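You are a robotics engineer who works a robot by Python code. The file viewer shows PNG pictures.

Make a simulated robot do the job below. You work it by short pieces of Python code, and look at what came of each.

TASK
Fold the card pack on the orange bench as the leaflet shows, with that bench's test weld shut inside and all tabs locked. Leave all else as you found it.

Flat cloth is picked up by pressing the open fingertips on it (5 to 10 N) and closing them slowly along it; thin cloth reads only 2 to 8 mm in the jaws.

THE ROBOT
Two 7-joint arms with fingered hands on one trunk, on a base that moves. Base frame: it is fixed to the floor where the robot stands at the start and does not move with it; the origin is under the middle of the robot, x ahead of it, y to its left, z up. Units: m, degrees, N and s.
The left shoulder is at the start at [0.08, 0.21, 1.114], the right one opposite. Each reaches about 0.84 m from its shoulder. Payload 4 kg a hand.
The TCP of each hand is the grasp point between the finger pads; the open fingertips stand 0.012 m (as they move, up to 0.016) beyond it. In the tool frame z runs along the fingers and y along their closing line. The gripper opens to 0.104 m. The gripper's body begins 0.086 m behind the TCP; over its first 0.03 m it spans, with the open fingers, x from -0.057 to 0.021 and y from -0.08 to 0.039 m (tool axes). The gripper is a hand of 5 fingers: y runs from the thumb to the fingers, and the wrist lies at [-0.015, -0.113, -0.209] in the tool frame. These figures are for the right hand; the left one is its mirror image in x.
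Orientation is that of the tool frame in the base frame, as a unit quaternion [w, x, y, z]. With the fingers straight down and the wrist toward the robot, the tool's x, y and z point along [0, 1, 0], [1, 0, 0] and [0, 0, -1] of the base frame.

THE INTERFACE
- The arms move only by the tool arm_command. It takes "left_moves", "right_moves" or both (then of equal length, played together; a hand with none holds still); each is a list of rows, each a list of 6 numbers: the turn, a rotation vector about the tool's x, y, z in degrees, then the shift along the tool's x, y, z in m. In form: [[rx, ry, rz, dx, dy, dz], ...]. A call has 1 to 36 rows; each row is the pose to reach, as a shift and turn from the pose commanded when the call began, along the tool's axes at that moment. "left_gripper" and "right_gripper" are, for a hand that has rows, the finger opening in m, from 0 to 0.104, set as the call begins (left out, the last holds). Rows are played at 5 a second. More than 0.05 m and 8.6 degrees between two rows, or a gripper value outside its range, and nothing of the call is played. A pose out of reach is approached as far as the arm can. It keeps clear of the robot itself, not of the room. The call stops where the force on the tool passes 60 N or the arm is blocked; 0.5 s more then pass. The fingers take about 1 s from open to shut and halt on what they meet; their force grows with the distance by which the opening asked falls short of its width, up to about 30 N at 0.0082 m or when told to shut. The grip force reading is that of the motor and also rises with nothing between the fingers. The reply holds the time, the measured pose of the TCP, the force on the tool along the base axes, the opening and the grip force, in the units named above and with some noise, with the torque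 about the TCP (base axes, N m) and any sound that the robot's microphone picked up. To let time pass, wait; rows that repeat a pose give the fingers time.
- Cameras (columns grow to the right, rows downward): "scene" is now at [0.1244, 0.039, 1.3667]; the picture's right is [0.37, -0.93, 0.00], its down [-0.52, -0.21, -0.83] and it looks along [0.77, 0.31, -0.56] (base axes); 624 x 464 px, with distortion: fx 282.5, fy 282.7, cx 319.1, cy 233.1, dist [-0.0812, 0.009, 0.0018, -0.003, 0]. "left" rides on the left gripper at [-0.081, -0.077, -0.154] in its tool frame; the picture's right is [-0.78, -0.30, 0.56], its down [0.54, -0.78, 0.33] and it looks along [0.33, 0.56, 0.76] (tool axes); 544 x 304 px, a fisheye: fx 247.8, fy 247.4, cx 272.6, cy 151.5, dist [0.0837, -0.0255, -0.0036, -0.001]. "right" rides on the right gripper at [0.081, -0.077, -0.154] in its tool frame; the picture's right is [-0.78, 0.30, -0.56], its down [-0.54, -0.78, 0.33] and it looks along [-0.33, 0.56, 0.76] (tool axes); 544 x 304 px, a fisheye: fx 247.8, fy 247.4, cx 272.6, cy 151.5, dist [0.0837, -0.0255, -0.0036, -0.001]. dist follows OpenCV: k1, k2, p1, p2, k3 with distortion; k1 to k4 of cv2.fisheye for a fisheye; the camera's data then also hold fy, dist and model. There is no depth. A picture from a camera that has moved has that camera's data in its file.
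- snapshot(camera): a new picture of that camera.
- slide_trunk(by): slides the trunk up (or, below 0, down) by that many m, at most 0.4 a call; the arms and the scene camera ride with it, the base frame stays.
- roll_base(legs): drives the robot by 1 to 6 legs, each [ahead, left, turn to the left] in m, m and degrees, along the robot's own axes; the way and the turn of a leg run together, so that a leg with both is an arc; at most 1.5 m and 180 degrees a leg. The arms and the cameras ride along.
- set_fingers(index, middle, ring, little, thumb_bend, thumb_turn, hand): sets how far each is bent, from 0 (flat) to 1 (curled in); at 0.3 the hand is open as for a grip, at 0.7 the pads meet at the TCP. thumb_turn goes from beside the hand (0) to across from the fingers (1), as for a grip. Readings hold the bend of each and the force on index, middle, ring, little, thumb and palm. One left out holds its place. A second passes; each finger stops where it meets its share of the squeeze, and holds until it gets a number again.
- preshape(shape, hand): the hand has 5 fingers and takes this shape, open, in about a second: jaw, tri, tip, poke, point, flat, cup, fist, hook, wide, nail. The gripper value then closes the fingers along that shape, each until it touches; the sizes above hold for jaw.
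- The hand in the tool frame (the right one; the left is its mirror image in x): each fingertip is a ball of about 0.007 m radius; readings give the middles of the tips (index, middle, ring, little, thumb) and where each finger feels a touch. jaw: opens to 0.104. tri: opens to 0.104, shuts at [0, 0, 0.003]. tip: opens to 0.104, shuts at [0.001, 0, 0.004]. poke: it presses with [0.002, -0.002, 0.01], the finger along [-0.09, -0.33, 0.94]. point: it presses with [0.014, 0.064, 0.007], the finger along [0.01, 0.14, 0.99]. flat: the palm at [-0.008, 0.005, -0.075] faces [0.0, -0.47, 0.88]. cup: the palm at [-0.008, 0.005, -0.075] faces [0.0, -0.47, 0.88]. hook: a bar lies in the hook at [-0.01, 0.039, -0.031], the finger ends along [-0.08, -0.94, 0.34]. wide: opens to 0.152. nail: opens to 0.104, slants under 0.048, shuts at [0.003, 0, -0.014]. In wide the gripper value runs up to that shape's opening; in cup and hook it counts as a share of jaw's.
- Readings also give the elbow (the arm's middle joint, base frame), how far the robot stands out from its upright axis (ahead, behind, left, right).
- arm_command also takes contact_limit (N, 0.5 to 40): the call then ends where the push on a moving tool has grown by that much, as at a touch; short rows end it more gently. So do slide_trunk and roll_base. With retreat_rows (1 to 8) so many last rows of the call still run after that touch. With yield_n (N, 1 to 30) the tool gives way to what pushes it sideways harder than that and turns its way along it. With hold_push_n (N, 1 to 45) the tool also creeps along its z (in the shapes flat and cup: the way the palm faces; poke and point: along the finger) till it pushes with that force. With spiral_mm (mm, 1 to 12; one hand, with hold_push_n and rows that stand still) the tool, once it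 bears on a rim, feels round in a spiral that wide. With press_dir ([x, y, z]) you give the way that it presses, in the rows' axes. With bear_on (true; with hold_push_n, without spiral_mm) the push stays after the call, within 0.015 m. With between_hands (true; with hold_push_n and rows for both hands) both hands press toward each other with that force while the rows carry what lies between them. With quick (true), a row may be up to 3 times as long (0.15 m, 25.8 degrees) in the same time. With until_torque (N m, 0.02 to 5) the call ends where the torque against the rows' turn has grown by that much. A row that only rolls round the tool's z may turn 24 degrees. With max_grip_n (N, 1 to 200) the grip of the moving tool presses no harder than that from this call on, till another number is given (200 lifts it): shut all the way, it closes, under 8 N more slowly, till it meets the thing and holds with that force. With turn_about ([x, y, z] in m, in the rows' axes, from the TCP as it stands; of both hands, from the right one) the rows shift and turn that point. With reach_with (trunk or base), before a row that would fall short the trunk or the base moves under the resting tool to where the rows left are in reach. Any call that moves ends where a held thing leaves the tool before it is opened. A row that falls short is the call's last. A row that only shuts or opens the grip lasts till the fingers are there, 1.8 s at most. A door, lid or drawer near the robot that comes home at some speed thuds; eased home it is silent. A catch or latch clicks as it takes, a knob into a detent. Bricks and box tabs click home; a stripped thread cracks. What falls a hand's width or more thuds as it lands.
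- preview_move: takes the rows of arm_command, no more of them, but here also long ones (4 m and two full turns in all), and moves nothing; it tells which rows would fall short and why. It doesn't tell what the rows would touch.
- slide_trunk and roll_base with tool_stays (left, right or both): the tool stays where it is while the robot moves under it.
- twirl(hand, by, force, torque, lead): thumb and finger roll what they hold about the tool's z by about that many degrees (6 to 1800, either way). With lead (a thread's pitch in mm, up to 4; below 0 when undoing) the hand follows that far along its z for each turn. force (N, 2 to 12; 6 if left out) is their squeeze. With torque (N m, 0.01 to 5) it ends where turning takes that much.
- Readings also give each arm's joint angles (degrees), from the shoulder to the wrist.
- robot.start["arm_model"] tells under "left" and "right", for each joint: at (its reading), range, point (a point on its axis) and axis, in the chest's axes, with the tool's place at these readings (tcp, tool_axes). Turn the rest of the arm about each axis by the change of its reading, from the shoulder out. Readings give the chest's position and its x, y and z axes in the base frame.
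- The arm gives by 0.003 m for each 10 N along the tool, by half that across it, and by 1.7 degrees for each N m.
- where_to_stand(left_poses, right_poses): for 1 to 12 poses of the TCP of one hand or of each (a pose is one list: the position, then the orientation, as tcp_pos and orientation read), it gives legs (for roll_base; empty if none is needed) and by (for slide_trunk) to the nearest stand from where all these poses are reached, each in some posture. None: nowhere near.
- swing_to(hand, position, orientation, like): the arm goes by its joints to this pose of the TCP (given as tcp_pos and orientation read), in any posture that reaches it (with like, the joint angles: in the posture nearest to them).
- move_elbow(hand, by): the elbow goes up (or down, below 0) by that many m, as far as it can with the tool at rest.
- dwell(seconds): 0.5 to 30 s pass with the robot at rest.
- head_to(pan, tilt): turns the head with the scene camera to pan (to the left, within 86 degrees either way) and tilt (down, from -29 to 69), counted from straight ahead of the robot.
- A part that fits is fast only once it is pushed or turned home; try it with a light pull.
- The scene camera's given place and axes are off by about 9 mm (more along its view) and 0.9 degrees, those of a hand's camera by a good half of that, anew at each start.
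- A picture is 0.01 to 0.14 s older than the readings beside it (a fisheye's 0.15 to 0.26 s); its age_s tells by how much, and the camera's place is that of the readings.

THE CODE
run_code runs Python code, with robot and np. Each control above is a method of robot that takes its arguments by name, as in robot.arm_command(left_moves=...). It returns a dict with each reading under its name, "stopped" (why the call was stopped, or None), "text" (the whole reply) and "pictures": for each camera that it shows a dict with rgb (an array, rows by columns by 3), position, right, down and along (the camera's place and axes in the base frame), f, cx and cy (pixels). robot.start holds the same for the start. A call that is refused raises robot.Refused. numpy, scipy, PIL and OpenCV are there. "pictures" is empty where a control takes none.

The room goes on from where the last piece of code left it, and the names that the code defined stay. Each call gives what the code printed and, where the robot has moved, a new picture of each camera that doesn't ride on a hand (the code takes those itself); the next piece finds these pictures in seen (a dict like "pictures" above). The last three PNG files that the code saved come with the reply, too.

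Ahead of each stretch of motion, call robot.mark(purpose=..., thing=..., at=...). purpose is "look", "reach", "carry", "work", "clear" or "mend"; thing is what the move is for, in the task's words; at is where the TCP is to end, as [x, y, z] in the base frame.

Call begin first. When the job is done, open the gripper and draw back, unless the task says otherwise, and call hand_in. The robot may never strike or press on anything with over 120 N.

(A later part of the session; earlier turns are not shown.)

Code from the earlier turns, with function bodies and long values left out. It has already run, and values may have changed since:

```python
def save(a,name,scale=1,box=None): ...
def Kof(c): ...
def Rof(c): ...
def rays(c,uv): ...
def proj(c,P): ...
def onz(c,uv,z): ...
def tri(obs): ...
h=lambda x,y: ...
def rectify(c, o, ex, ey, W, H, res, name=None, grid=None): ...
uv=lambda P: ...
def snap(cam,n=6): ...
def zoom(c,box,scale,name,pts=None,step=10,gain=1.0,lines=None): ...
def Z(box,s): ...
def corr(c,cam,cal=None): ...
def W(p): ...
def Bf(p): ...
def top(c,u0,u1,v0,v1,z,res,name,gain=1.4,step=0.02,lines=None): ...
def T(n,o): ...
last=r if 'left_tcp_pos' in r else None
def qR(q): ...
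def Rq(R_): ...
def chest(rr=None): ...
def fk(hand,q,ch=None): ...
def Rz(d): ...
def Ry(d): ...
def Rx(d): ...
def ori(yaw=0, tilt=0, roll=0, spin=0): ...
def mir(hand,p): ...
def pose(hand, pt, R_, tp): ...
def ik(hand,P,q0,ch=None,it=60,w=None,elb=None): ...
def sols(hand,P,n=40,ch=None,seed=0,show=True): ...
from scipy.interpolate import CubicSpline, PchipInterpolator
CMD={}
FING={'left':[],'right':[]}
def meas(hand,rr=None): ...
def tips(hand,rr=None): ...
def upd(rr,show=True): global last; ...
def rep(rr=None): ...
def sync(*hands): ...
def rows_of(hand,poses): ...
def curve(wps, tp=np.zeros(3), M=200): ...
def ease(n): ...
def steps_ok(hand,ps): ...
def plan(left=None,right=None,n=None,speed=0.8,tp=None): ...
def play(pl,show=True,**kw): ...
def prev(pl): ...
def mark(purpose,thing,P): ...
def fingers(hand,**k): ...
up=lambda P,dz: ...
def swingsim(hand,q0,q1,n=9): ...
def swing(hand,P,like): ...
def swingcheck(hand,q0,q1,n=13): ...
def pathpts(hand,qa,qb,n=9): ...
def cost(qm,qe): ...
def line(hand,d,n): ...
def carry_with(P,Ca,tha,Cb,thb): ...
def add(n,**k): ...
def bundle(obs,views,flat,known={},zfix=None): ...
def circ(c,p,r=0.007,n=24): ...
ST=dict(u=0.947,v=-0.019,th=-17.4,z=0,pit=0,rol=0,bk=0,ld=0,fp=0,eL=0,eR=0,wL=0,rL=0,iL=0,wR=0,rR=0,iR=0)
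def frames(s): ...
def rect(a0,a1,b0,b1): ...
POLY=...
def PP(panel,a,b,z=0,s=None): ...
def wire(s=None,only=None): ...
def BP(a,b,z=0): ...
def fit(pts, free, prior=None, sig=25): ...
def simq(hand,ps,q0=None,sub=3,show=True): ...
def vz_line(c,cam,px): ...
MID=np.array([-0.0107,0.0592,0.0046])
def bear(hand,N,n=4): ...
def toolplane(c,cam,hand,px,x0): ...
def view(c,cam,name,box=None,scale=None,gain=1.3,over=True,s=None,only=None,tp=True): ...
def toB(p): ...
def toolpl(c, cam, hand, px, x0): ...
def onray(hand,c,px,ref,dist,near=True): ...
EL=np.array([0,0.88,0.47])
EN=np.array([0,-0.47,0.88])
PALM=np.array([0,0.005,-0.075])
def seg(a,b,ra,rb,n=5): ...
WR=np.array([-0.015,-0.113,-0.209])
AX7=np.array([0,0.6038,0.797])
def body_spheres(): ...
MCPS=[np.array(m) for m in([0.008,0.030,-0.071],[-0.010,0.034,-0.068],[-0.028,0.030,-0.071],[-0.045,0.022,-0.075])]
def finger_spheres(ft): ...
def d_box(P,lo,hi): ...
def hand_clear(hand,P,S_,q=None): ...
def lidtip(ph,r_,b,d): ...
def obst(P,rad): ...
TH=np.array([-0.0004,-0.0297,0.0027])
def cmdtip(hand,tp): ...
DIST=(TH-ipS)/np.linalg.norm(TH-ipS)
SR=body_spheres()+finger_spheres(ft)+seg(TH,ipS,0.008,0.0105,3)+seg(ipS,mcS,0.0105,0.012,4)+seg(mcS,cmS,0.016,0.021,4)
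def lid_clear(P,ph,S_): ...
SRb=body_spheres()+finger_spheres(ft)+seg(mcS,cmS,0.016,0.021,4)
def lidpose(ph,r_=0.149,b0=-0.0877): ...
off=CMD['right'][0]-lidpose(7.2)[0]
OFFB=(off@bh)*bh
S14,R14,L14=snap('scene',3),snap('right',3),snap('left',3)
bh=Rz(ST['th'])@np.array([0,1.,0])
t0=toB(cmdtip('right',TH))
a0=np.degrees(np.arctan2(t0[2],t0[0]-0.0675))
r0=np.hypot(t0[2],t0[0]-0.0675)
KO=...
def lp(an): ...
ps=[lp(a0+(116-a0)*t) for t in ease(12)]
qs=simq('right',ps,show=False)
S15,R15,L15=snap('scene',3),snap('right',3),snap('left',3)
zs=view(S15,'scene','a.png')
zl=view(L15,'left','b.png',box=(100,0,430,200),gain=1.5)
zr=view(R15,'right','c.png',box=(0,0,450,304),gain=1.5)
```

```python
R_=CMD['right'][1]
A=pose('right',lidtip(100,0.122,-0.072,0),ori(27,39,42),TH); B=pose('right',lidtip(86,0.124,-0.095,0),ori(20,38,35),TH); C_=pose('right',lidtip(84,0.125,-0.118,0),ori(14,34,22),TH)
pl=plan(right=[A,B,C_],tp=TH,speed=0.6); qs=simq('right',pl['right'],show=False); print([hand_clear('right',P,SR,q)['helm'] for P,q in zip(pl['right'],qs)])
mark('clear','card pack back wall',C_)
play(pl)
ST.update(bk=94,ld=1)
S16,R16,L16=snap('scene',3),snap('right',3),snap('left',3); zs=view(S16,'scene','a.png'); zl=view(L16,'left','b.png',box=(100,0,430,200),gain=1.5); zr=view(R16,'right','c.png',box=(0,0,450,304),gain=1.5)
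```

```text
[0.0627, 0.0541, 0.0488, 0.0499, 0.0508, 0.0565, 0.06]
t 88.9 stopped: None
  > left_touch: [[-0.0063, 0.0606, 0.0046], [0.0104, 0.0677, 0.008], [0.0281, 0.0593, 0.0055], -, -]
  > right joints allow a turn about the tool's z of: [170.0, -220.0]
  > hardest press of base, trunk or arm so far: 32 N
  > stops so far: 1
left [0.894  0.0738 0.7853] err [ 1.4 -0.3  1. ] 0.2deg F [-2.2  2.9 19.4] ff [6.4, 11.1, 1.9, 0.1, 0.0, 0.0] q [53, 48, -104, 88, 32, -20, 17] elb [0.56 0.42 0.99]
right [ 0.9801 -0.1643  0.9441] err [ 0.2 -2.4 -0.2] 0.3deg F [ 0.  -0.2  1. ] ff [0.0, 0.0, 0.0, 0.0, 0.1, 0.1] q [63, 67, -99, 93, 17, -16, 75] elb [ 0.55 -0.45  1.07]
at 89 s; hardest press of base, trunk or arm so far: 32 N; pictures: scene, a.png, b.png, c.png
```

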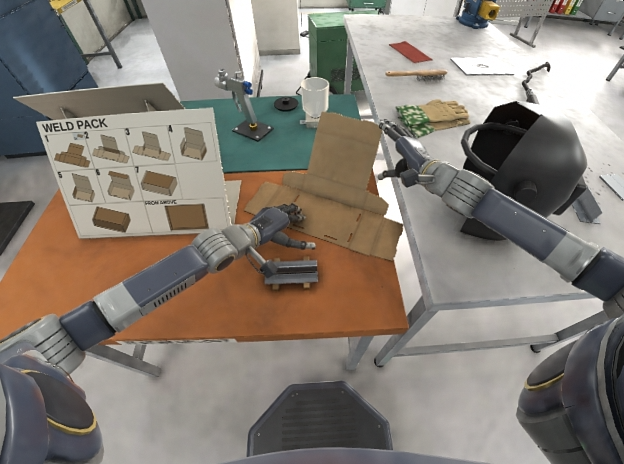

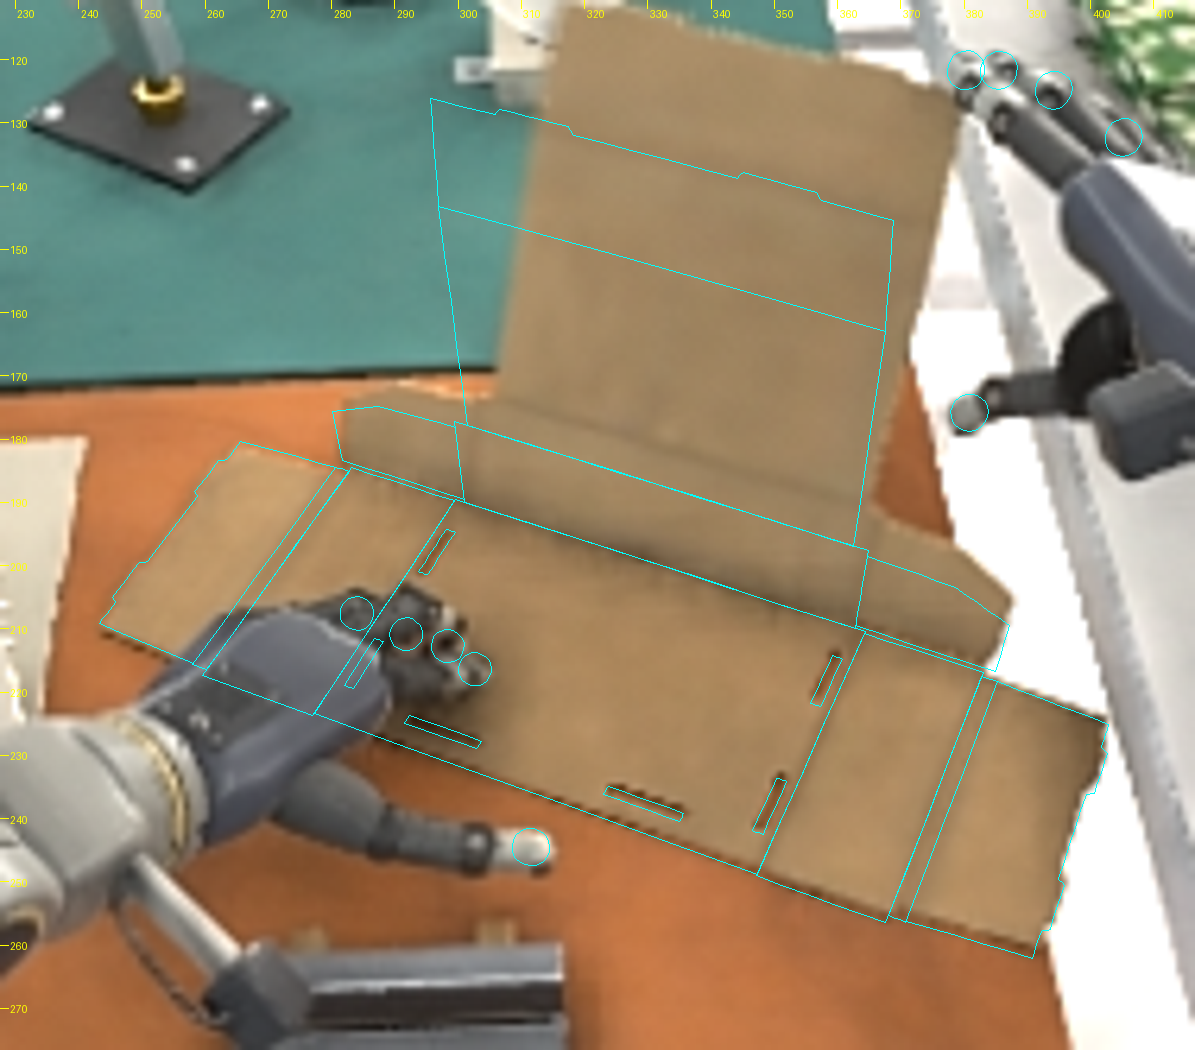

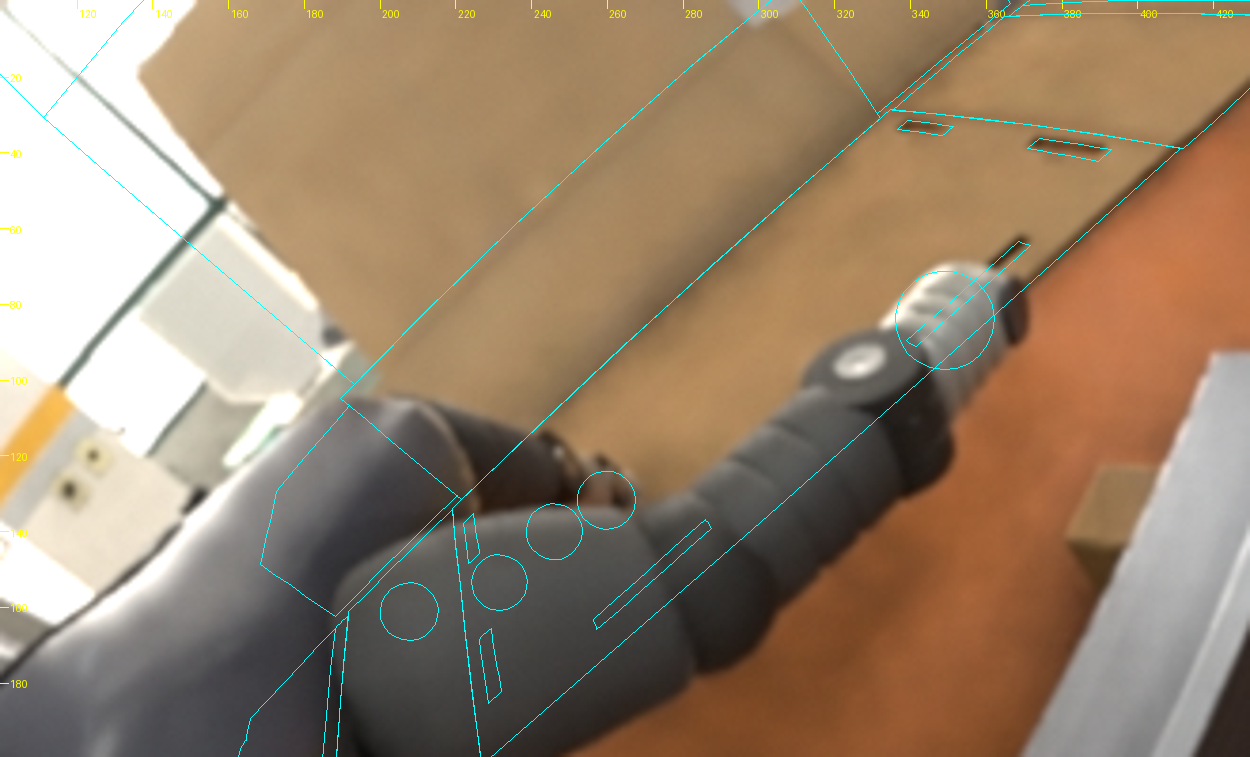

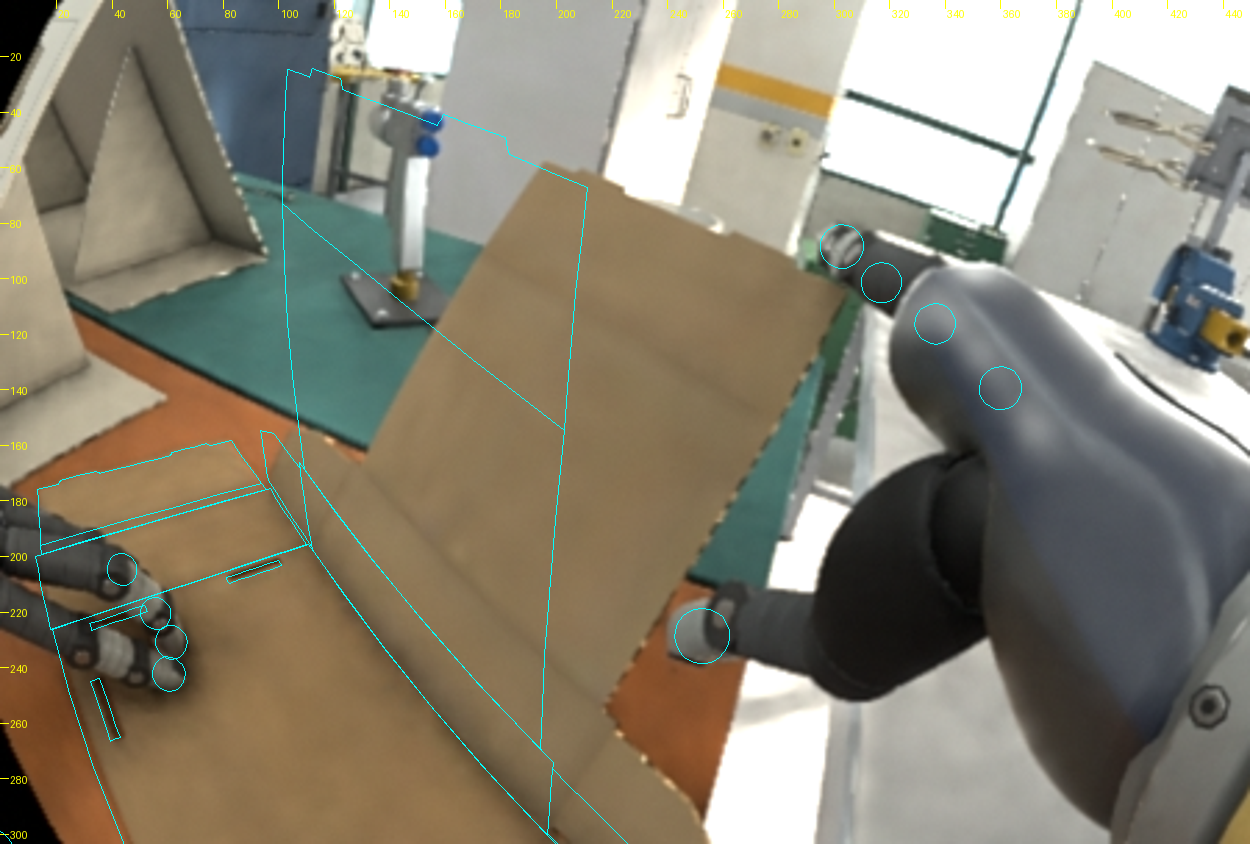

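```python
import inspect
S17=snap('scene'); R17=snap('right'); L17=snap('left')
ST['bk']=58; ST['ld']=0
zs=view(S17,'scene','s.png'); zr=view(R17,'right','r.png',box=(0,0,544,304)); zl=view(L17,'left','l.png',box=(0,0,544,304))
rep()
```

```text
t 88.9 stopped: None
  > left_touch: [[-0.0063, 0.0606, 0.0046], [0.0104, 0.0677, 0.008], [0.0281, 0.0593, 0.0055], -, -]
  > right joints allow a turn about the tool's z of: [170.0, -220.0]
  > hardest press of base, trunk or arm so far: 32 N
  > stops so far: 1
left [0.894  0.0738 0.7853] err [ 1.4 -0.3  1. ] 0.2deg F [-2.2  2.9 19.4] ff [6.4, 11.1, 1.9, 0.1, 0.0, 0.0] q [53, 48, -104, 88, 32, -20, 17] elb [0.56 0.42 0.99]
right [ 0.9801 -0.1643  0.9441] err [ 0.2 -2.4 -0.2] 0.3deg F [ 0.  -0.2  1. ] ff [0.0, 0.0, 0.0, 0.0, 0.1, 0.1] q [63, 67, -99, 93, 17, -16, 75] elb [ 0.55 -0.45  1.07]
at 89 s; hardest press of base, trunk or arm so far: 32 N; pictures: s.png, r.png, l.png
```

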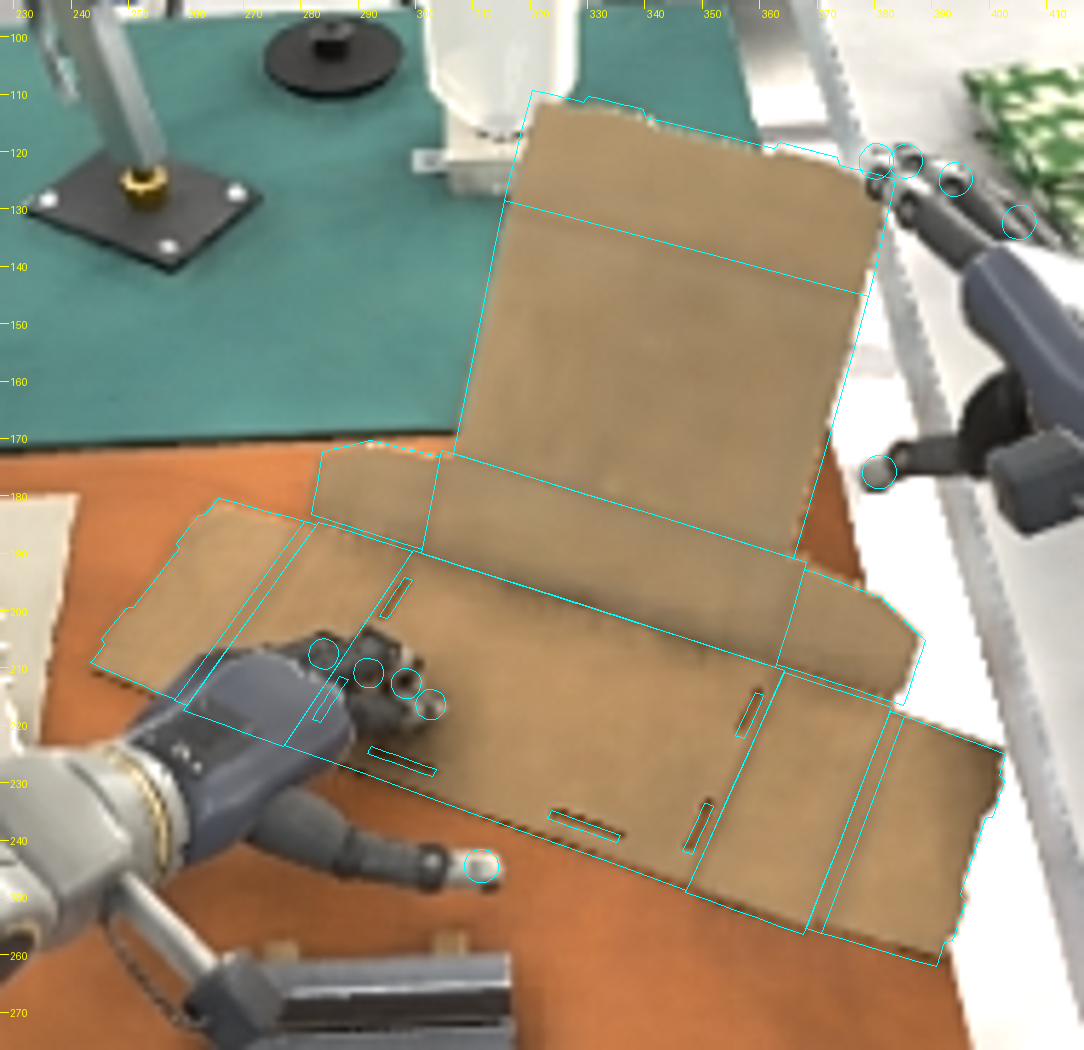

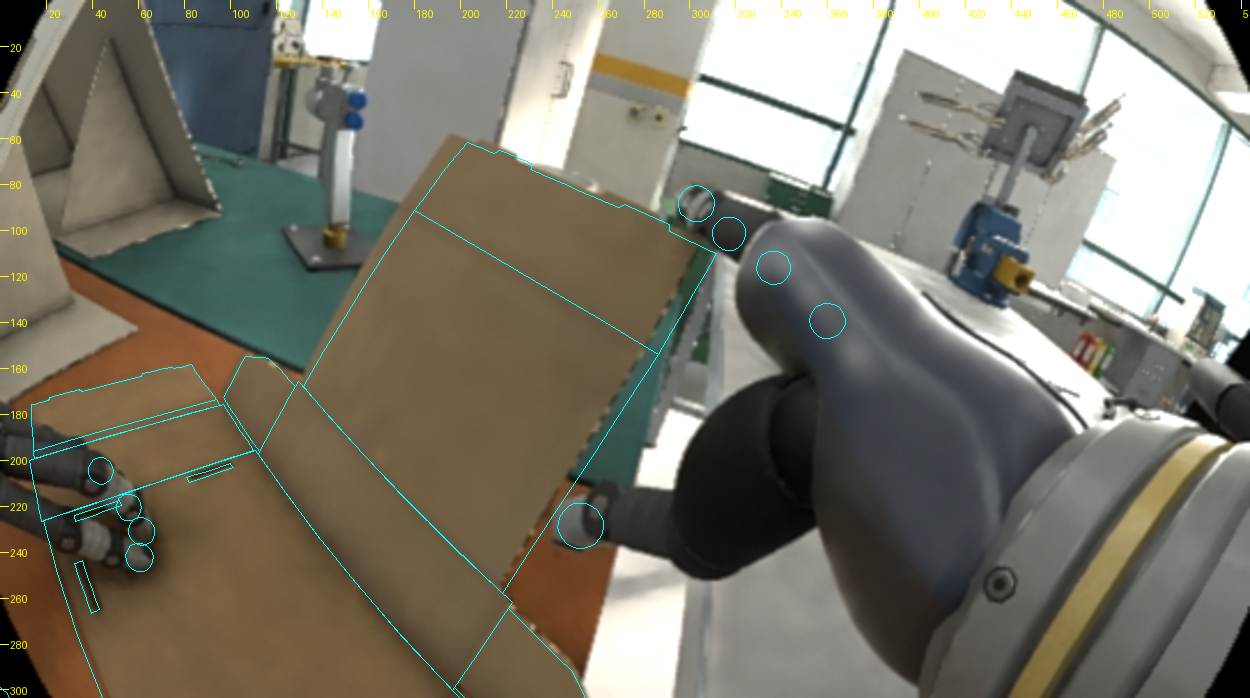

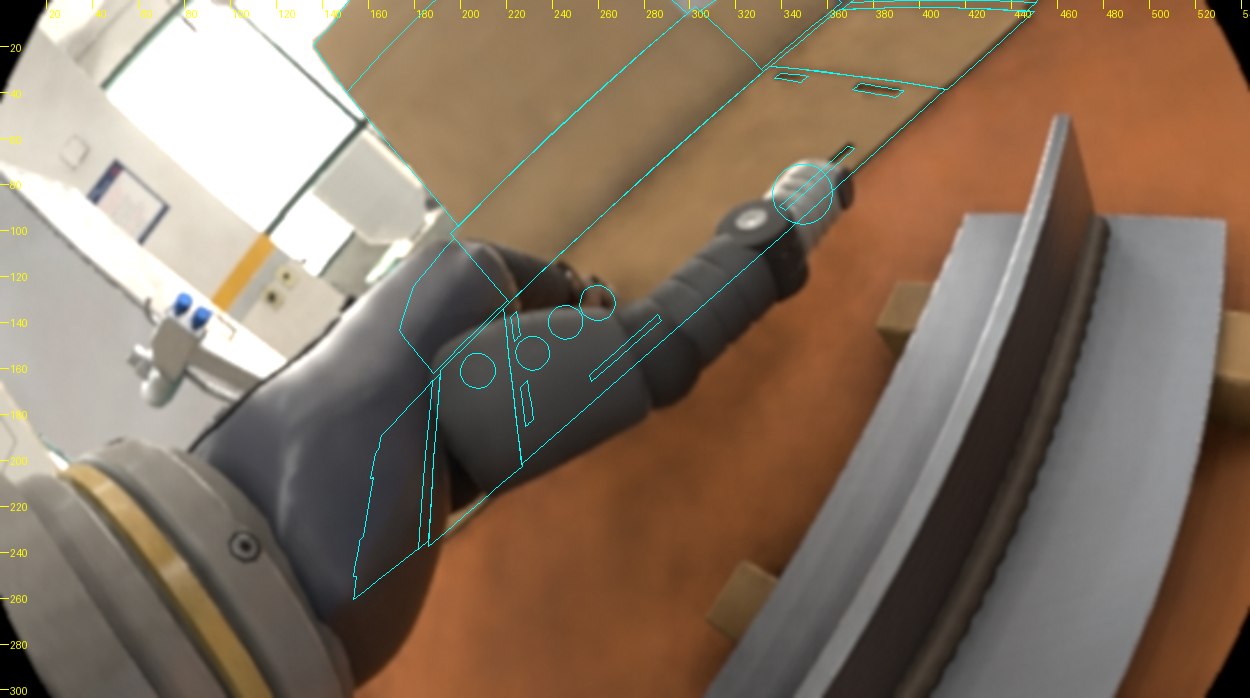

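```python
fit([(R17,'right',zr(450,135),'fp',0.05,0.0877),(R17,'right',zr(697,245),'fp',0.05,-0.0877),(S17,'scene',zs(538,101),'fp',0.05,0.0877),(R17,'right',zr(300,383),'ld',0,0.0877),(R17,'right',zr(499,591),'ld',0,-0.0877)],['bk','ld','fp'])
zs=view(S17,'scene','s.png',box=(150,20,520,400),over=False)
print(last['text'])
```

```text
{'bk': 60.7, 'ld': -6.6, 'fp': 29.1} res [-2.5 -0.9  4.9  2.2 -4.4 -0.5 -0.1  1.2  0.1  1.2]
time: 88.9
left_tcp_pos: [0.8149, 0.3751, 0.7853]
left_orientation: [0.153, 0.8, 0.569, 0.112]
left_ft_force: [-3.1, 2.0, 19.4]
left_still pressing with: 20
left_torque: [-0.31, -1.21, 0.11]
left_grip_width: 0.0979
left_grasp_force: 9.4
left_shape: fingers
left_bend: [0.27, 0.26, 0.29, 0.3, 0.78, 0.23]
left_finger forces: [6.4, 11.1, 1.9, 0.1, 0.0, 0.0]
left_fingertips: [[-0.0064, 0.0637, 0.0014], [0.0106, 0.0665, 0.0023], [0.0286, 0.0614, -0.0004], [0.044, 0.0555, -0.0184], [-0.0901, 0.0081, -0.0498]]
left_touch: [[-0.0063, 0.0606, 0.0046], [0.0104, 0.0677, 0.008], [0.0281, 0.0593, 0.0055], -, -]
left_joint angles: [53.2, 48.2, -104.4, 87.9, 32.1, -19.9, 17.4]
left_elbow: [0.3839, 0.5867, 0.9852]
right_tcp_pos: [0.9772, 0.1808, 0.9441]
right_orientation: [-0.026, 0.492, 0.801, 0.34]
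right_ft_force: [0.1, -0.2, 1.0]
right_torque: [0.0, -0.01, 0.0]
right_grip_width: 0.1116
right_grasp_force: 0.1
right_shape: fingers
right_bend: [0.01, 0.03, 0.03, 0.02, 0.61, 1.0]
right_finger forces: [0.0, 0.0, 0.0, 0.0, 0.1, 0.1]
right_fingertips: [[0.0117, 0.0945, -0.0214], [-0.0106, 0.1022, -0.0145], [-0.0319, 0.0955, -0.0212], [-0.053, 0.0747, -0.035], [0.0003, -0.0297, 0.0027]]
right_joint angles: [62.7, 66.8, -99.1, 93.2, 17.1, -16.2, 75.0]
right_elbow: [0.6712, -0.2338, 1.0657]
right joints allow a turn about the tool's z of: [170.0, -220.0]
trunk travel left (down, up): [-0.559, 0.281]
robot x, y, heading: [0.3336, 0.1367, 20.0]
stands out: [0.713, 0.27, 0.479, 0.538]
chest position: [0.3329, 0.1379, 1.1844]
chest axes: [[0.9394, 0.3427, 0.0], [-0.3427, 0.9394, 0.0], [0.0, 0.0, 1.0]]
head pan, tilt: [-3.1, 54.1]
hardest press of base, trunk or arm so far: 32 N
stops so far: 1
at 89 s; hardest press of base, trunk or arm so far: 32 N; pictures: s.png
```

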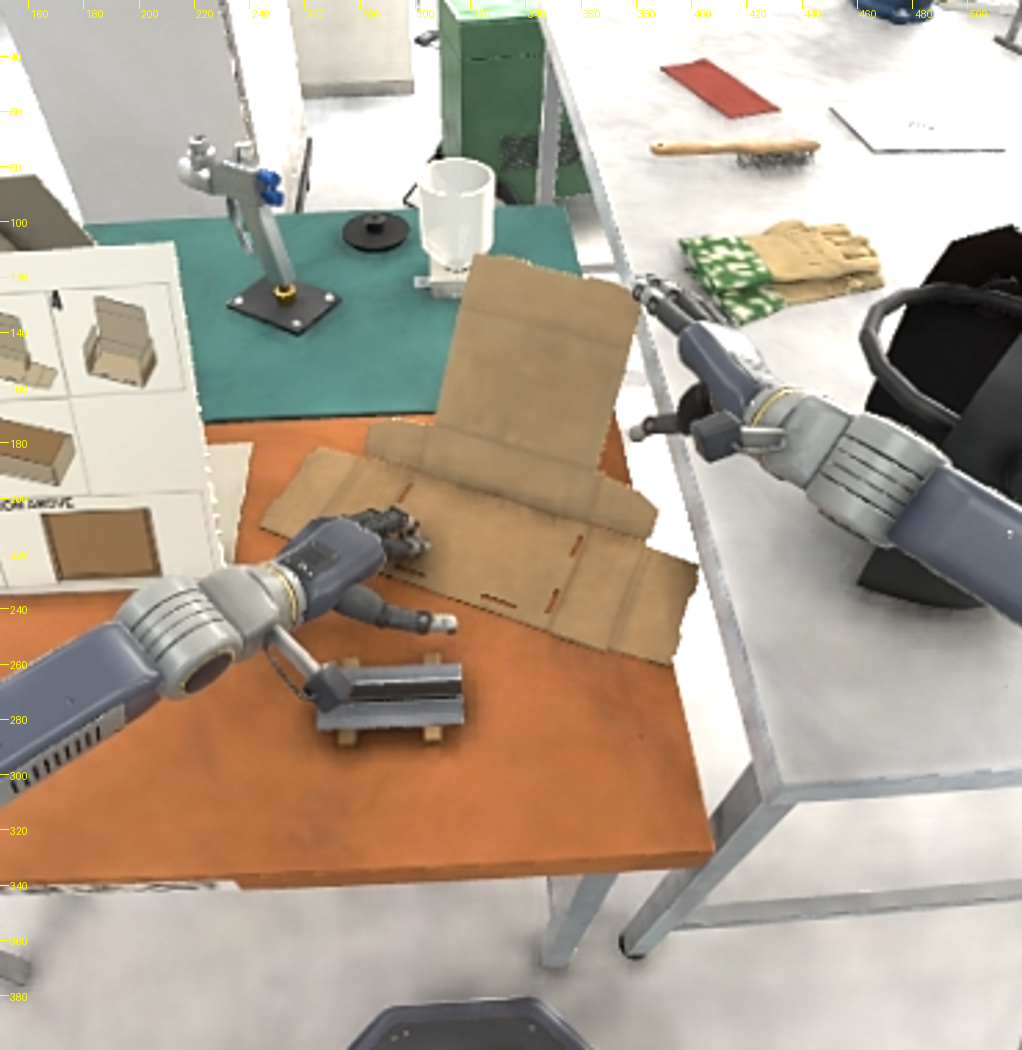

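```python
ST.update(fp=0,ld=0)
fit([(R17,'right',zr(450,135),'fp',0.05,0.0877),(R17,'right',zr(697,245),'fp',0.05,-0.0877),(R17,'right',zr(300,383),'ld',0,0.0877),(R17,'right',zr(499,591),'ld',0,-0.0877)],['bk','ld'])
print({k:[np.round(np.array(p).min(0),4).tolist(),np.round(np.array(p).max(0),4).tolist()] for k,v in POLY.items() for p in v[:1]})
print(MCPS,PALM,EL,EN,WR,AX7)
print([(np.round(s[0],3).tolist(),round(s[1],4)) for s in SR[-14:]], len(SR),len(SRb),len(body_spheres()))
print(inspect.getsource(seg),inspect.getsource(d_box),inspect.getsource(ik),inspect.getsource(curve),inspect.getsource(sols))
for hd in FING:
    seen_=set()
    for b_,t_,s_ in FING[hd]:
        k=(tuple(np.round(b_,1)),s_)
        if k not in seen_: seen_.add(k); print(hd,s_,b_,t_[[0,1,4]].round(4).tolist())
```

```text
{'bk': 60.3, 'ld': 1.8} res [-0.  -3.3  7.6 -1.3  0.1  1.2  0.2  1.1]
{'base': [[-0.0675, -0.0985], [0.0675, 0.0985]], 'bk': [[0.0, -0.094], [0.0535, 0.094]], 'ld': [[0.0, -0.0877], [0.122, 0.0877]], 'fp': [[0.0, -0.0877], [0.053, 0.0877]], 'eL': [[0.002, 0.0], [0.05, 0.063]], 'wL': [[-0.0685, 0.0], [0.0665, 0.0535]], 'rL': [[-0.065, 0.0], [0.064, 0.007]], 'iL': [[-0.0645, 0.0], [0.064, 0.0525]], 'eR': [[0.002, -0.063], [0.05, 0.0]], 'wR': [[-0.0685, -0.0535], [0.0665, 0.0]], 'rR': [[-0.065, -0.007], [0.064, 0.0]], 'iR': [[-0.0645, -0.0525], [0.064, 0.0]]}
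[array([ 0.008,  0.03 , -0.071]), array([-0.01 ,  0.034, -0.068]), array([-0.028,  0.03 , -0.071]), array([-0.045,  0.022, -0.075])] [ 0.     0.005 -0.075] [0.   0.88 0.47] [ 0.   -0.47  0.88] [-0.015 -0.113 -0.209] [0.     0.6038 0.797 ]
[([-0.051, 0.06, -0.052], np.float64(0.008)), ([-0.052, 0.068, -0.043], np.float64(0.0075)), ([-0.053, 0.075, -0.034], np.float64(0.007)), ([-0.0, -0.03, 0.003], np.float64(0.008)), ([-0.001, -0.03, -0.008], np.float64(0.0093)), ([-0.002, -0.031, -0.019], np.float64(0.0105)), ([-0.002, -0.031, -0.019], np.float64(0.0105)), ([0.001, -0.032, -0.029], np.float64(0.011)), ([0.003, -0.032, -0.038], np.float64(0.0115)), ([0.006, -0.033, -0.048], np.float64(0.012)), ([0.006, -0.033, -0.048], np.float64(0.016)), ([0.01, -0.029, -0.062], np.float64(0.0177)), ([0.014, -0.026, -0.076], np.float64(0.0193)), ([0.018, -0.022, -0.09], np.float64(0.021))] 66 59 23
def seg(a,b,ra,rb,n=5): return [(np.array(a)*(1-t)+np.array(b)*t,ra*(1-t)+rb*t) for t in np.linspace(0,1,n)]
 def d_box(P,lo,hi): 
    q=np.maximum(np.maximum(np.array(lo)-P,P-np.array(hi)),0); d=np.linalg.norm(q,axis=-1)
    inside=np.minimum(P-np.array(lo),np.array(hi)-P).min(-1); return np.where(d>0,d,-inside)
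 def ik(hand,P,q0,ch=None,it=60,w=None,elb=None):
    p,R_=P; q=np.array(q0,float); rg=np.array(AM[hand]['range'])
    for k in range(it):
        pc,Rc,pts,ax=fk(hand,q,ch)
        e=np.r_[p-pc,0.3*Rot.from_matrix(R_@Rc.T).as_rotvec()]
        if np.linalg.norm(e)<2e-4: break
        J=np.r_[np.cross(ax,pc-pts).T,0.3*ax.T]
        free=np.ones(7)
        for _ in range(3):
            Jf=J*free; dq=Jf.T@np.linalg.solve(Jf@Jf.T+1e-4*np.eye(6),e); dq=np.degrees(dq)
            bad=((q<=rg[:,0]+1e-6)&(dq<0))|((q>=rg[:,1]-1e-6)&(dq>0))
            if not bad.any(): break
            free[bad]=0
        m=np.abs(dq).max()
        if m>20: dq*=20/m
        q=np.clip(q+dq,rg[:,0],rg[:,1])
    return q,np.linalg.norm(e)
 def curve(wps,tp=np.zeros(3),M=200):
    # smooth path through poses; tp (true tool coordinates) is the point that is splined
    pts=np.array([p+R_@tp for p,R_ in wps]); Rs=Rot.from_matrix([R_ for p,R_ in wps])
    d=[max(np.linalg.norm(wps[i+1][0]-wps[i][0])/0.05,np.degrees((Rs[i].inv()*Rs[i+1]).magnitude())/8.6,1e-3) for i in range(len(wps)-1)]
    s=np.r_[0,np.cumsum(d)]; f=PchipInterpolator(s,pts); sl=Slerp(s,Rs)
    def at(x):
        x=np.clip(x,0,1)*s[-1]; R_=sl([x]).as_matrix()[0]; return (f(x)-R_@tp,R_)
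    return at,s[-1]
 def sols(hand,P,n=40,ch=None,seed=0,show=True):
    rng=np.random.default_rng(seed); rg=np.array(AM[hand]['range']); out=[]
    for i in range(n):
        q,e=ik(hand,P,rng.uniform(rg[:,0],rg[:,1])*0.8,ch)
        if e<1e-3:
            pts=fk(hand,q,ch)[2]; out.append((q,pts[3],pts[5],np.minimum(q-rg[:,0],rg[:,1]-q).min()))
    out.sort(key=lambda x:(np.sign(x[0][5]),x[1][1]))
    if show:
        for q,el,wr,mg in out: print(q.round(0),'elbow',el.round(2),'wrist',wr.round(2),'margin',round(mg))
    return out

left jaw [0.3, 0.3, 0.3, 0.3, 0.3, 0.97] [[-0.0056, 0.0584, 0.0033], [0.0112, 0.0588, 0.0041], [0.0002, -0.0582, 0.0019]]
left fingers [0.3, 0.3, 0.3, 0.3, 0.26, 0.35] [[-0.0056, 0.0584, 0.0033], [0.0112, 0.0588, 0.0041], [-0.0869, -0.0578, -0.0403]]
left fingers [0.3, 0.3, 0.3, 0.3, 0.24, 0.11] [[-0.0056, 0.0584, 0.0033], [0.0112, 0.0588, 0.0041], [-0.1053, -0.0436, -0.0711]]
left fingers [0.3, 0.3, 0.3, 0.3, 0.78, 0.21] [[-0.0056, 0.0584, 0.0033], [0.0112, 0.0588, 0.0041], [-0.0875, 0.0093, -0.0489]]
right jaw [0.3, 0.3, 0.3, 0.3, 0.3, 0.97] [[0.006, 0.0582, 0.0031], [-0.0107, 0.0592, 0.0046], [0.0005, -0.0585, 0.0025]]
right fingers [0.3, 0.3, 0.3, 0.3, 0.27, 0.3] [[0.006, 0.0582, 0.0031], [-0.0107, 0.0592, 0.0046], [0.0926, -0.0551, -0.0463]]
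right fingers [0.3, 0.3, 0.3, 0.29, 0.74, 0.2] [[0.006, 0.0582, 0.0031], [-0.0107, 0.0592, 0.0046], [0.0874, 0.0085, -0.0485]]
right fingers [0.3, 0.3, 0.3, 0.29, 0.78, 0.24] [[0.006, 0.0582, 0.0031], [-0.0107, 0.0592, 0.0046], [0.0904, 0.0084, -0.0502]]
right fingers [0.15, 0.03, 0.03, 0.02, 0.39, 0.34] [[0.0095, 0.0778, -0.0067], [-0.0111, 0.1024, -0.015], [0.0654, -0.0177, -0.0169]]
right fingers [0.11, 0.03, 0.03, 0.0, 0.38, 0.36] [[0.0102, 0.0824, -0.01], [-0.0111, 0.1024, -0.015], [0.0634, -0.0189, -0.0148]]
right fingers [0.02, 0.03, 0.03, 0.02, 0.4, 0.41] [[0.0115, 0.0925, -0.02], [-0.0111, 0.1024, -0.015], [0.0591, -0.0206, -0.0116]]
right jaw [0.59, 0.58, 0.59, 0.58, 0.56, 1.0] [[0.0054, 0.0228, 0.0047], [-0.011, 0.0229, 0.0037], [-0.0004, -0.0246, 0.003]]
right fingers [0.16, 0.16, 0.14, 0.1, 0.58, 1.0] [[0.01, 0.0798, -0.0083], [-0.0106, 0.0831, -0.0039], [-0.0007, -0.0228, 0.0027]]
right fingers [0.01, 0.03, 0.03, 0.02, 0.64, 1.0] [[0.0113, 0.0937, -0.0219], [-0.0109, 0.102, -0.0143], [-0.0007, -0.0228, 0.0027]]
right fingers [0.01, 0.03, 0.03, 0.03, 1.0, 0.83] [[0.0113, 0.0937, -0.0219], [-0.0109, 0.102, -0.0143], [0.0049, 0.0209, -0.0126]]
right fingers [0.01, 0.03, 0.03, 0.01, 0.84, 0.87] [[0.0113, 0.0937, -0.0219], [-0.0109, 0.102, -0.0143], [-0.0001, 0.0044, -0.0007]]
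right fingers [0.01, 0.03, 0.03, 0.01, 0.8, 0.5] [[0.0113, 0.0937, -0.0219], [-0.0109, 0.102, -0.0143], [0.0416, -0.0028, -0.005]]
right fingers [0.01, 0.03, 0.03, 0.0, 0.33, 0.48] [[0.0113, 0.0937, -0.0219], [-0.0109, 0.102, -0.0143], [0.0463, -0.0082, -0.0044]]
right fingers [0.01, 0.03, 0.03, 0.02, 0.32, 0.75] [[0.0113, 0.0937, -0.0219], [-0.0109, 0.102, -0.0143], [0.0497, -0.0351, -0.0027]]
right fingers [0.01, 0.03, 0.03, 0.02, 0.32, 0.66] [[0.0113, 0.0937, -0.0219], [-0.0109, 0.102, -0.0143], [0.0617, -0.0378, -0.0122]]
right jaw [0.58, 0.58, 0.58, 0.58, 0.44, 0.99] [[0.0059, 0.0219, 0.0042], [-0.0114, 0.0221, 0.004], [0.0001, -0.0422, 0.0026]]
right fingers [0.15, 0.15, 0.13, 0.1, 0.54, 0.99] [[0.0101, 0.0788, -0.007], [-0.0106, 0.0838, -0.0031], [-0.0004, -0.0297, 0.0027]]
at 89 s; hardest press of base, trunk or arm so far: 32 N; pictures: none, as the robot has not moved
```

```python
ST.update(bk=60.5,ld=1,fp=0)
BOX={k:(np.array(v[0]).min(0),np.array(v[0]).max(0)) for k,v in POLY.items()}
def thumb_spheres(t):
    t=np.array(t,float); c=np.array([0.018,-0.022,-0.09]); d=t-c; L=np.linalg.norm(d); e=d/L
    n=np.array([0.3,-1,-0.3]); n=n-e*(n@e); n/=np.linalg.norm(n); h=np.sqrt(max(0.051**2-(L/2)**2,0))*0.8+0.003
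    k1=c+d*0.46+n*h; k2=c+d*0.78+n*h*0.65
    return seg(t,k2,0.008,0.0105,3)+seg(k2,k1,0.0105,0.012,4)+seg(k1,c,0.016,0.021,4)
def sph(ft):  # ft in right-hand coordinates
    return body_spheres()+finger_spheres(ft)+thumb_spheres(ft[4])
def ftR(hand,rr=None): return np.array([mir(hand,t) for t in (rr or last)[hand+'_fingertips']])
def wpts(hand,P,S_,q=None):
    pts=np.array([mir(hand,s[0]) for s in S_])@P[1].T+P[0]; rad=np.array([s[1] for s in S_])
    if q is not None:
        J=fk(hand,q)[2]; pts=np.r_[pts,np.linspace(J[4],J[5],7)]; rad=np.r_[rad,[0.037]*7]
    return pts,rad
def card_clear(hand,P,S_,s=None,only=None,q=None,idx=False):
    pts,rad=wpts(hand,P,S_,q); F=frames({**ST,**(s or {})}); o={}
    for k,(lo,hi) in BOX.items():
        if only and k not in only: continue
        ql=(pts-F[k][0])@F[k][1]; d=d_box(ql,[*lo,-0.002],[*hi,0])-rad; o[k]=(round(float(d.min()),4),int(d.argmin())) if idx else round(float(d.min()),4)
    return o
def hh(PL,SL,PR,SR_,qL=None,qR=None):
    a,ra=wpts('left',PL,SL,qL); b,rb=wpts('right',PR,SR_,qR)
    return round(float((np.linalg.norm(a[:,None]-b[None],axis=2)-ra[:,None]-rb[None]).min()),4)
FT_A=np.array([[0.006,0.0584,0.0033],[-0.011,0.059,0.0043],[-0.028,0.06,0],[-0.043,0.057,-0.019],[0.09,0.008,-0.05]])
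SLa=sph(FT_A); SRt=sph(ftR('right'))
print('tips L',[toB(t).round(4).tolist() for t in tips('left')])
for yaw,tilt in((-39,18),(-50,18),(-60,18),(-50,28),(-60,28)):
  for a,b in((-0.035,0.12),(-0.03,0.135),(-0.02,0.135),(-0.04,0.145)):
    P=pose('left',BP(a,b,0.007),ori(yaw,tilt),MID); q,e=ik('left',P,last['left_joint angles'])
    m=min(min(card_clear('left',P,SLa,dict(bk=ph,ld=l),('bk','ld','fp','eL'),q).values()) for ph in range(90,160,5) for l in(0,10))
    print(yaw,tilt,a,b,'card',m,hand_clear('left',P,SLa,q),q.round(),round(e,4))
```

```text
tips L [[-0.0229, 0.0452, 0.0053], [-0.0163, 0.0611, 0.0056], [-0.018, 0.0799, 0.0063], [-0.0265, 0.0975, 0.0209], [-0.1101, -0.0213, 0.0317]]
-39 18 -0.035 0.12 card -0.0107 {'bench': 0.0023, 'slab': 0.2895, 'helm': 0.4036, 'leaf': 0.0253, 'weld': 0.009} [  53.   65. -113.   86.   51.  -13.   16.] 0.0
-39 18 -0.03 0.135 card -0.0044 {'bench': 0.0023, 'slab': 0.3007, 'helm': 0.4151, 'leaf': 0.0141, 'weld': 0.0179} [  51.   70. -116.   83.   57.   -8.   15.] 0.0001
-39 18 -0.02 0.135 card -0.007 {'bench': 0.0023, 'slab': 0.2962, 'helm': 0.4111, 'leaf': 0.0138, 'weld': 0.0251} [  49.   70. -116.   81.   58.   -8.   15.] 0.0001
-39 18 -0.04 0.145 card 0.0031 {'bench': 0.0023, 'slab': 0.3141, 'helm': 0.4284, 'leaf': 0.0067, 'weld': 0.0179} [  52.   72. -119.   84.   59.   -6.   15.] 0.0002
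-50 18 -0.035 0.12 card 0.0039 {'bench': 0.0023, 'slab': 0.312, 'helm': 0.4261, 'leaf': 0.0159, 'weld': 0.0116} [  34.   90. -144.   78.   70.   20.   26.] 0.0
-50 18 -0.03 0.135 card 0.0071 {'bench': 0.0023, 'slab': 0.3232, 'helm': 0.4374, 'leaf': 0.0063, 'weld': 0.022} [  32.   91. -147.   74.   68.   23.   31.] 0.0
-50 18 -0.02 0.135 card 0.0047 {'bench': 0.0023, 'slab': 0.3187, 'helm': 0.4333, 'leaf': -0.0013, 'weld': 0.0305} [  31.   90. -147.   72.   66.   24.   34.] 0.0
-50 18 -0.04 0.145 card 0.0121 {'bench': 0.0023, 'slab': 0.3366, 'helm': 0.4507, 'leaf': -0.0049, 'weld': 0.0217} [  35.   91. -147.   75.   65.   24.   33.] 0.0
-60 18 -0.035 0.12 card 0.0119 {'bench': 0.0023, 'slab': 0.3201, 'helm': 0.447, 'leaf': 0.0011, 'weld': 0.0169} [  32.   89. -147.   68.   45.   31.   47.] 0.0001
-60 18 -0.03 0.135 card 0.0134 {'bench': 0.0023, 'slab': 0.3313, 'helm': 0.4583, 'leaf': -0.0085, 'weld': 0.0296} [  32.   89. -147.   64.   42.   34.   51.] 0.0
-60 18 -0.02 0.135 card 0.0108 {'bench': 0.0023, 'slab': 0.3269, 'helm': 0.4542, 'leaf': -0.0109, 'weld': 0.0371} [  30.   88. -147.   62.   42.   34.   53.] 0.0
-60 18 -0.04 0.145 card 0.0178 {'bench': 0.0023, 'slab': 0.3447, 'helm': 0.4716, 'leaf': -0.0076, 'weld': 0.0285} [  34.   89. -147.   65.   41.   35.   51.] 0.0
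-50 28 -0.035 0.12 card 0.017 {'bench': 0.0023, 'slab': 0.316, 'helm': 0.4305, 'leaf': 0.0108, 'weld': 0.0054} [  43.   78. -136.   74.   58.   25.   24.] 0.0
-50 28 -0.03 0.135 card 0.0236 {'bench': 0.0023, 'slab': 0.3272, 'helm': 0.4417, 'leaf': -0.0003, 'weld': 0.0173} [  41.   79. -138.   70.   58.   28.   27.] 0.0001
-50 28 -0.02 0.135 card 0.021 {'bench': 0.0023, 'slab': 0.3227, 'helm': 0.4375, 'leaf': -0.0043, 'weld': 0.0255} [  39.   79. -138.   68.   58.   28.   28.] 0.0001
-50 28 -0.04 0.145 card 0.0262 {'bench': 0.0023, 'slab': 0.3406, 'helm': 0.4551, 'leaf': -0.0066, 'weld': 0.0187} [  42.   80. -140.   71.   57.   30.   28.] 0.0002
-60 28 -0.035 0.12 card 0.0211 {'bench': 0.0023, 'slab': 0.3203, 'helm': 0.4488, 'leaf': -0.0034, 'weld': 0.0136} [  34.   82. -147.   63.   53.   41.   36.] 0.0
-60 28 -0.03 0.135 card 0.0262 {'bench': 0.0023, 'slab': 0.3315, 'helm': 0.4623, 'leaf': -0.0129, 'weld': 0.0276} [  34.   82. -147.   59.   50.   43.   40.] 0.0
-60 28 -0.02 0.135 card 0.0236 {'bench': 0.0023, 'slab': 0.327, 'helm': 0.459, 'leaf': -0.0206, 'weld': 0.0348} [  32.   81. -147.   57.   50.   43.   41.] 0.0001
-60 28 -0.04 0.145 card 0.0307 {'bench': 0.0023, 'slab': 0.3449, 'helm': 0.4741, 'leaf': -0.0175, 'weld': 0.0278} [  36.   82. -147.   59.   48.   44.   40.] 0.0001
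at 89 s; hardest press of base, trunk or arm so far: 32 N; pictures: none, as the robot has not moved
```

```python
rng=np.random.default_rng(1); res=[]
sw=[frames({**ST,'bk':ph,'ld':l}) for ph in range(100,156,9) for l in(0,10)]
def sweep_clear(pts,rad,FF,keys=('bk','ld','fp','eL','eR')):
    return min((d_box((pts-F[k][0])@F[k][1],[*BOX[k][0],-0.002],[*BOX[k][1],0])-rad).min() for F in FF for k in keys)
for i in range(1500):
    a,b,yaw,tilt,roll=rng.uniform([-0.05,0.07,-62,15,-12],[-0.005,0.13,-35,38,8])
    P=pose('left',BP(a,b,0.007),ori(yaw,tilt,roll),MID); pts,rad=wpts('left',P,SLa); o=obst(pts,rad)
    res.append((min(sweep_clear(pts,rad,sw),o['leaf'],o['weld']),a,b,yaw,tilt,roll,sweep_clear(pts,rad,sw),o['leaf'],o['weld']))
res.sort(reverse=True)
for r_ in res[:12]: print(np.round(r_,3))
```

```text
[  0.012  -0.027   0.124 -48.097  22.651   5.622   0.014   0.016   0.012]
[  0.012  -0.031   0.127 -52.395  19.53    4.624   0.018   0.012   0.013]
[  0.012  -0.025   0.128 -43.886  23.873   3.061   0.012   0.016   0.012]
[  0.011  -0.015   0.125 -35.721  37.557  -1.23    0.017   0.011   0.012]
[  0.011  -0.018   0.124 -44.234  30.646   6.015   0.016   0.011   0.013]
[  0.011  -0.019   0.124 -38.5    29.859  -1.548   0.012   0.014   0.011]
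[  0.011  -0.027   0.123 -50.543  29.484   7.108   0.017   0.011   0.012]
[  0.01   -0.018   0.128 -41.405  31.317   2.464   0.02    0.01    0.013]
[  0.01   -0.026   0.128 -42.971  27.54   -2.726   0.015   0.01    0.013]
[  0.01   -0.03    0.116 -50.721  23.105  -0.247   0.012   0.011   0.01 ]
[  0.01   -0.021   0.127 -36.273  30.793  -4.509   0.012   0.015   0.01 ]
[  0.01   -0.031   0.119 -49.026  21.472   2.256   0.01    0.016   0.01 ]
at 89 s; hardest press of base, trunk or arm so far: 32 N; pictures: none, as the robot has not moved
```

```python
PLh=pose('left',BP(-0.026,0.125,0.008),ori(-46,24,1.5),MID); qLh,_=ik('left',PLh,last['left_joint angles']); print(qLh.round())
SRn=SRt[:-11]+SRt[-9:]
def RP(ph,r,b,o,d=0): return pose('right',lidtip(ph,r,b,d),ori(*o),TH)
path=[(51,0.14,-0.112,(14,48,50)),(51,0.14,-0.07,(14,50,55)),(68,0.135,-0.068,(18,47,55)),(90,0.13,-0.065,(24,41,48)),(116,0.125,-0.06,(31,36,38)),(133,0.12,-0.058,(33,28,30)),(150,0.115,-0.056,(34,20,24))]
q=np.array(last['right_joint angles'])
for ph,r_,b,o in path:
    P=RP(ph,r_,b,o); q,e=ik('right',P,q); s=dict(bk=max(60.5,ph),ld=0 if ph<60 else 8)
    print(ph,card_clear('right',P,SRn,s,('bk','ld','fp','eR','wR'),q,idx=True),hand_clear('right',P,SRt,q),'hh',hh(PLh,SLa,P,SRt,qLh,q),q.round(),round(e,4))
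```

```text
[  45.   76. -129.   77.   60.   12.   18.]
51 {'bk': (0.0807, 55), 'ld': (0.0284, 55), 'fp': (0.0431, 55), 'eR': (0.0781, 55), 'wR': (0.1287, 55)} {'bench': 0.1034, 'slab': 0.0571, 'helm': 0.0083, 'leaf': 0.3958, 'weld': 0.2711} hh 0.2925 [ 56.  50. -84.  68.  18.   8.  82.] 0.0
51 {'bk': (0.0742, 55), 'ld': (-0.0084, 55), 'fp': (0.0238, 60), 'eR': (0.0722, 15), 'wR': (0.119, 15)} {'bench': 0.1035, 'slab': 0.0459, 'helm': 0.0457, 'leaf': 0.3582, 'weld': 0.2509} hh 0.2638 [ 47.  43. -73.  65.  18.   6.  78.] 0.0002
68 {'bk': (0.0766, 55), 'ld': (-0.0053, 55), 'fp': (0.0199, 60), 'eR': (0.0806, 55), 'wR': (0.1305, 55)} {'bench': 0.1198, 'slab': 0.0686, 'helm': 0.0481, 'leaf': 0.3397, 'weld': 0.236} hh 0.2446 [ 53.  50. -85.  73.  20.   5.  85.] 0.0
90 {'bk': (0.0785, 55), 'ld': (-0.011, 55), 'fp': (0.0071, 60), 'eR': (0.0827, 55), 'wR': (0.1321, 55)} {'bench': 0.1246, 'slab': 0.0915, 'helm': 0.0544, 'leaf': 0.3144, 'weld': 0.1985} hh 0.2149 [ 56.  62. -99.  80.  22.   6.  90.] 0.0
116 {'bk': (0.0774, 55), 'ld': (-0.0034, 55), 'fp': (0.008, 60), 'eR': (0.0823, 55), 'wR': (0.1169, 55)} {'bench': 0.1069, 'slab': 0.101, 'helm': 0.0752, 'leaf': 0.283, 'weld': 0.1452} hh 0.1776 [  56.   69. -107.   86.   19.    6.   88.] 0.0
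133 {'bk': (0.0735, 55), 'ld': (0.0033, 55), 'fp': (0.0217, 60), 'eR': (0.0793, 55), 'wR': (0.0957, 55)} {'bench': 0.0822, 'slab': 0.1065, 'helm': 0.0872, 'leaf': 0.244, 'weld': 0.1104} hh 0.1486 [  51.   77. -114.   88.   19.    3.   89.] 0.0001
150 {'bk': (0.0675, 55), 'ld': (0.0095, 55), 'fp': (0.0398, 60), 'eR': (0.0744, 55), 'wR': (0.07, 55)} {'bench': 0.0519, 'slab': 0.1074, 'helm': 0.0974, 'leaf': 0.2154, 'weld': 0.0827} hh 0.1255 [  43.   83. -120.   88.   20.    1.   91.] 0.0001
at 89 s; hardest press of base, trunk or arm so far: 32 N; pictures: none, as the robot has not moved
```

```python
sync()
Lw=[up(CMD['left'],0.018),up(PLh,0.018),up(PLh,0.009)]
Rw=[RP(60,0.145,-0.112,(11,43,38)),RP(47,0.155,-0.106,(10,50,50)),RP(47,0.155,-0.072,(13,50,54))]
pl=plan(left=Lw,right=Rw,speed=0.7)
qs=simq('right',pl['right'],show=False); ql=simq('left',pl['left'],show=False)
for P,q,PL,q2 in zip(pl['right'],qs,pl['left'],ql):
    print(min(card_clear('right',P,SRt,None,None,q).values()),min(hand_clear('right',P,SRt,q).values()),q.round(),'|',min(hand_clear('left',PL,SLa,q2).values()),q2.round())
```

```text
0.0056 0.0516 [ 62.  65. -97.  90.  17. -14.  76.] | -0.0019 [  53.   50. -104.   89.   34.  -20.   18.]
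0.0179 0.0429 [ 61.  61. -94.  86.  16. -11.  77.] | 0.006 [  53.   51. -104.   90.   35.  -21.   18.]
0.0189 0.0367 [ 60.  57. -90.  82.  15.  -7.  77.] | 0.0082 [  53.   56. -107.   88.   40.  -16.   16.]
0.0157 0.0308 [ 58.  53. -85.  77.  14.  -4.  78.] | 0.0112 [  52.   63. -112.   86.   47.   -9.   15.]
0.0214 0.0243 [ 56.  48. -80.  73.  14.  -1.  78.] | 0.0153 [  50.   71. -119.   84.   54.   -1.   16.]
0.0249 0.0236 [ 52.  44. -73.  68.  13.   3.  78.] | 0.0196 [  47.   77. -125.   81.   58.    7.   19.]
0.0144 0.0304 [ 48.  45. -72.  64.  15.   5.  79.] | 0.0169 [  46.   78. -127.   80.   58.   10.   21.]
0.0009 0.0403 [ 44.  45. -71.  62.  16.   6.  80.] | 0.0123 [  46.   77. -128.   79.   58.   11.   20.]
at 89 s; hardest press of base, trunk or arm so far: 32 N; pictures: none, as the robot has not moved
```

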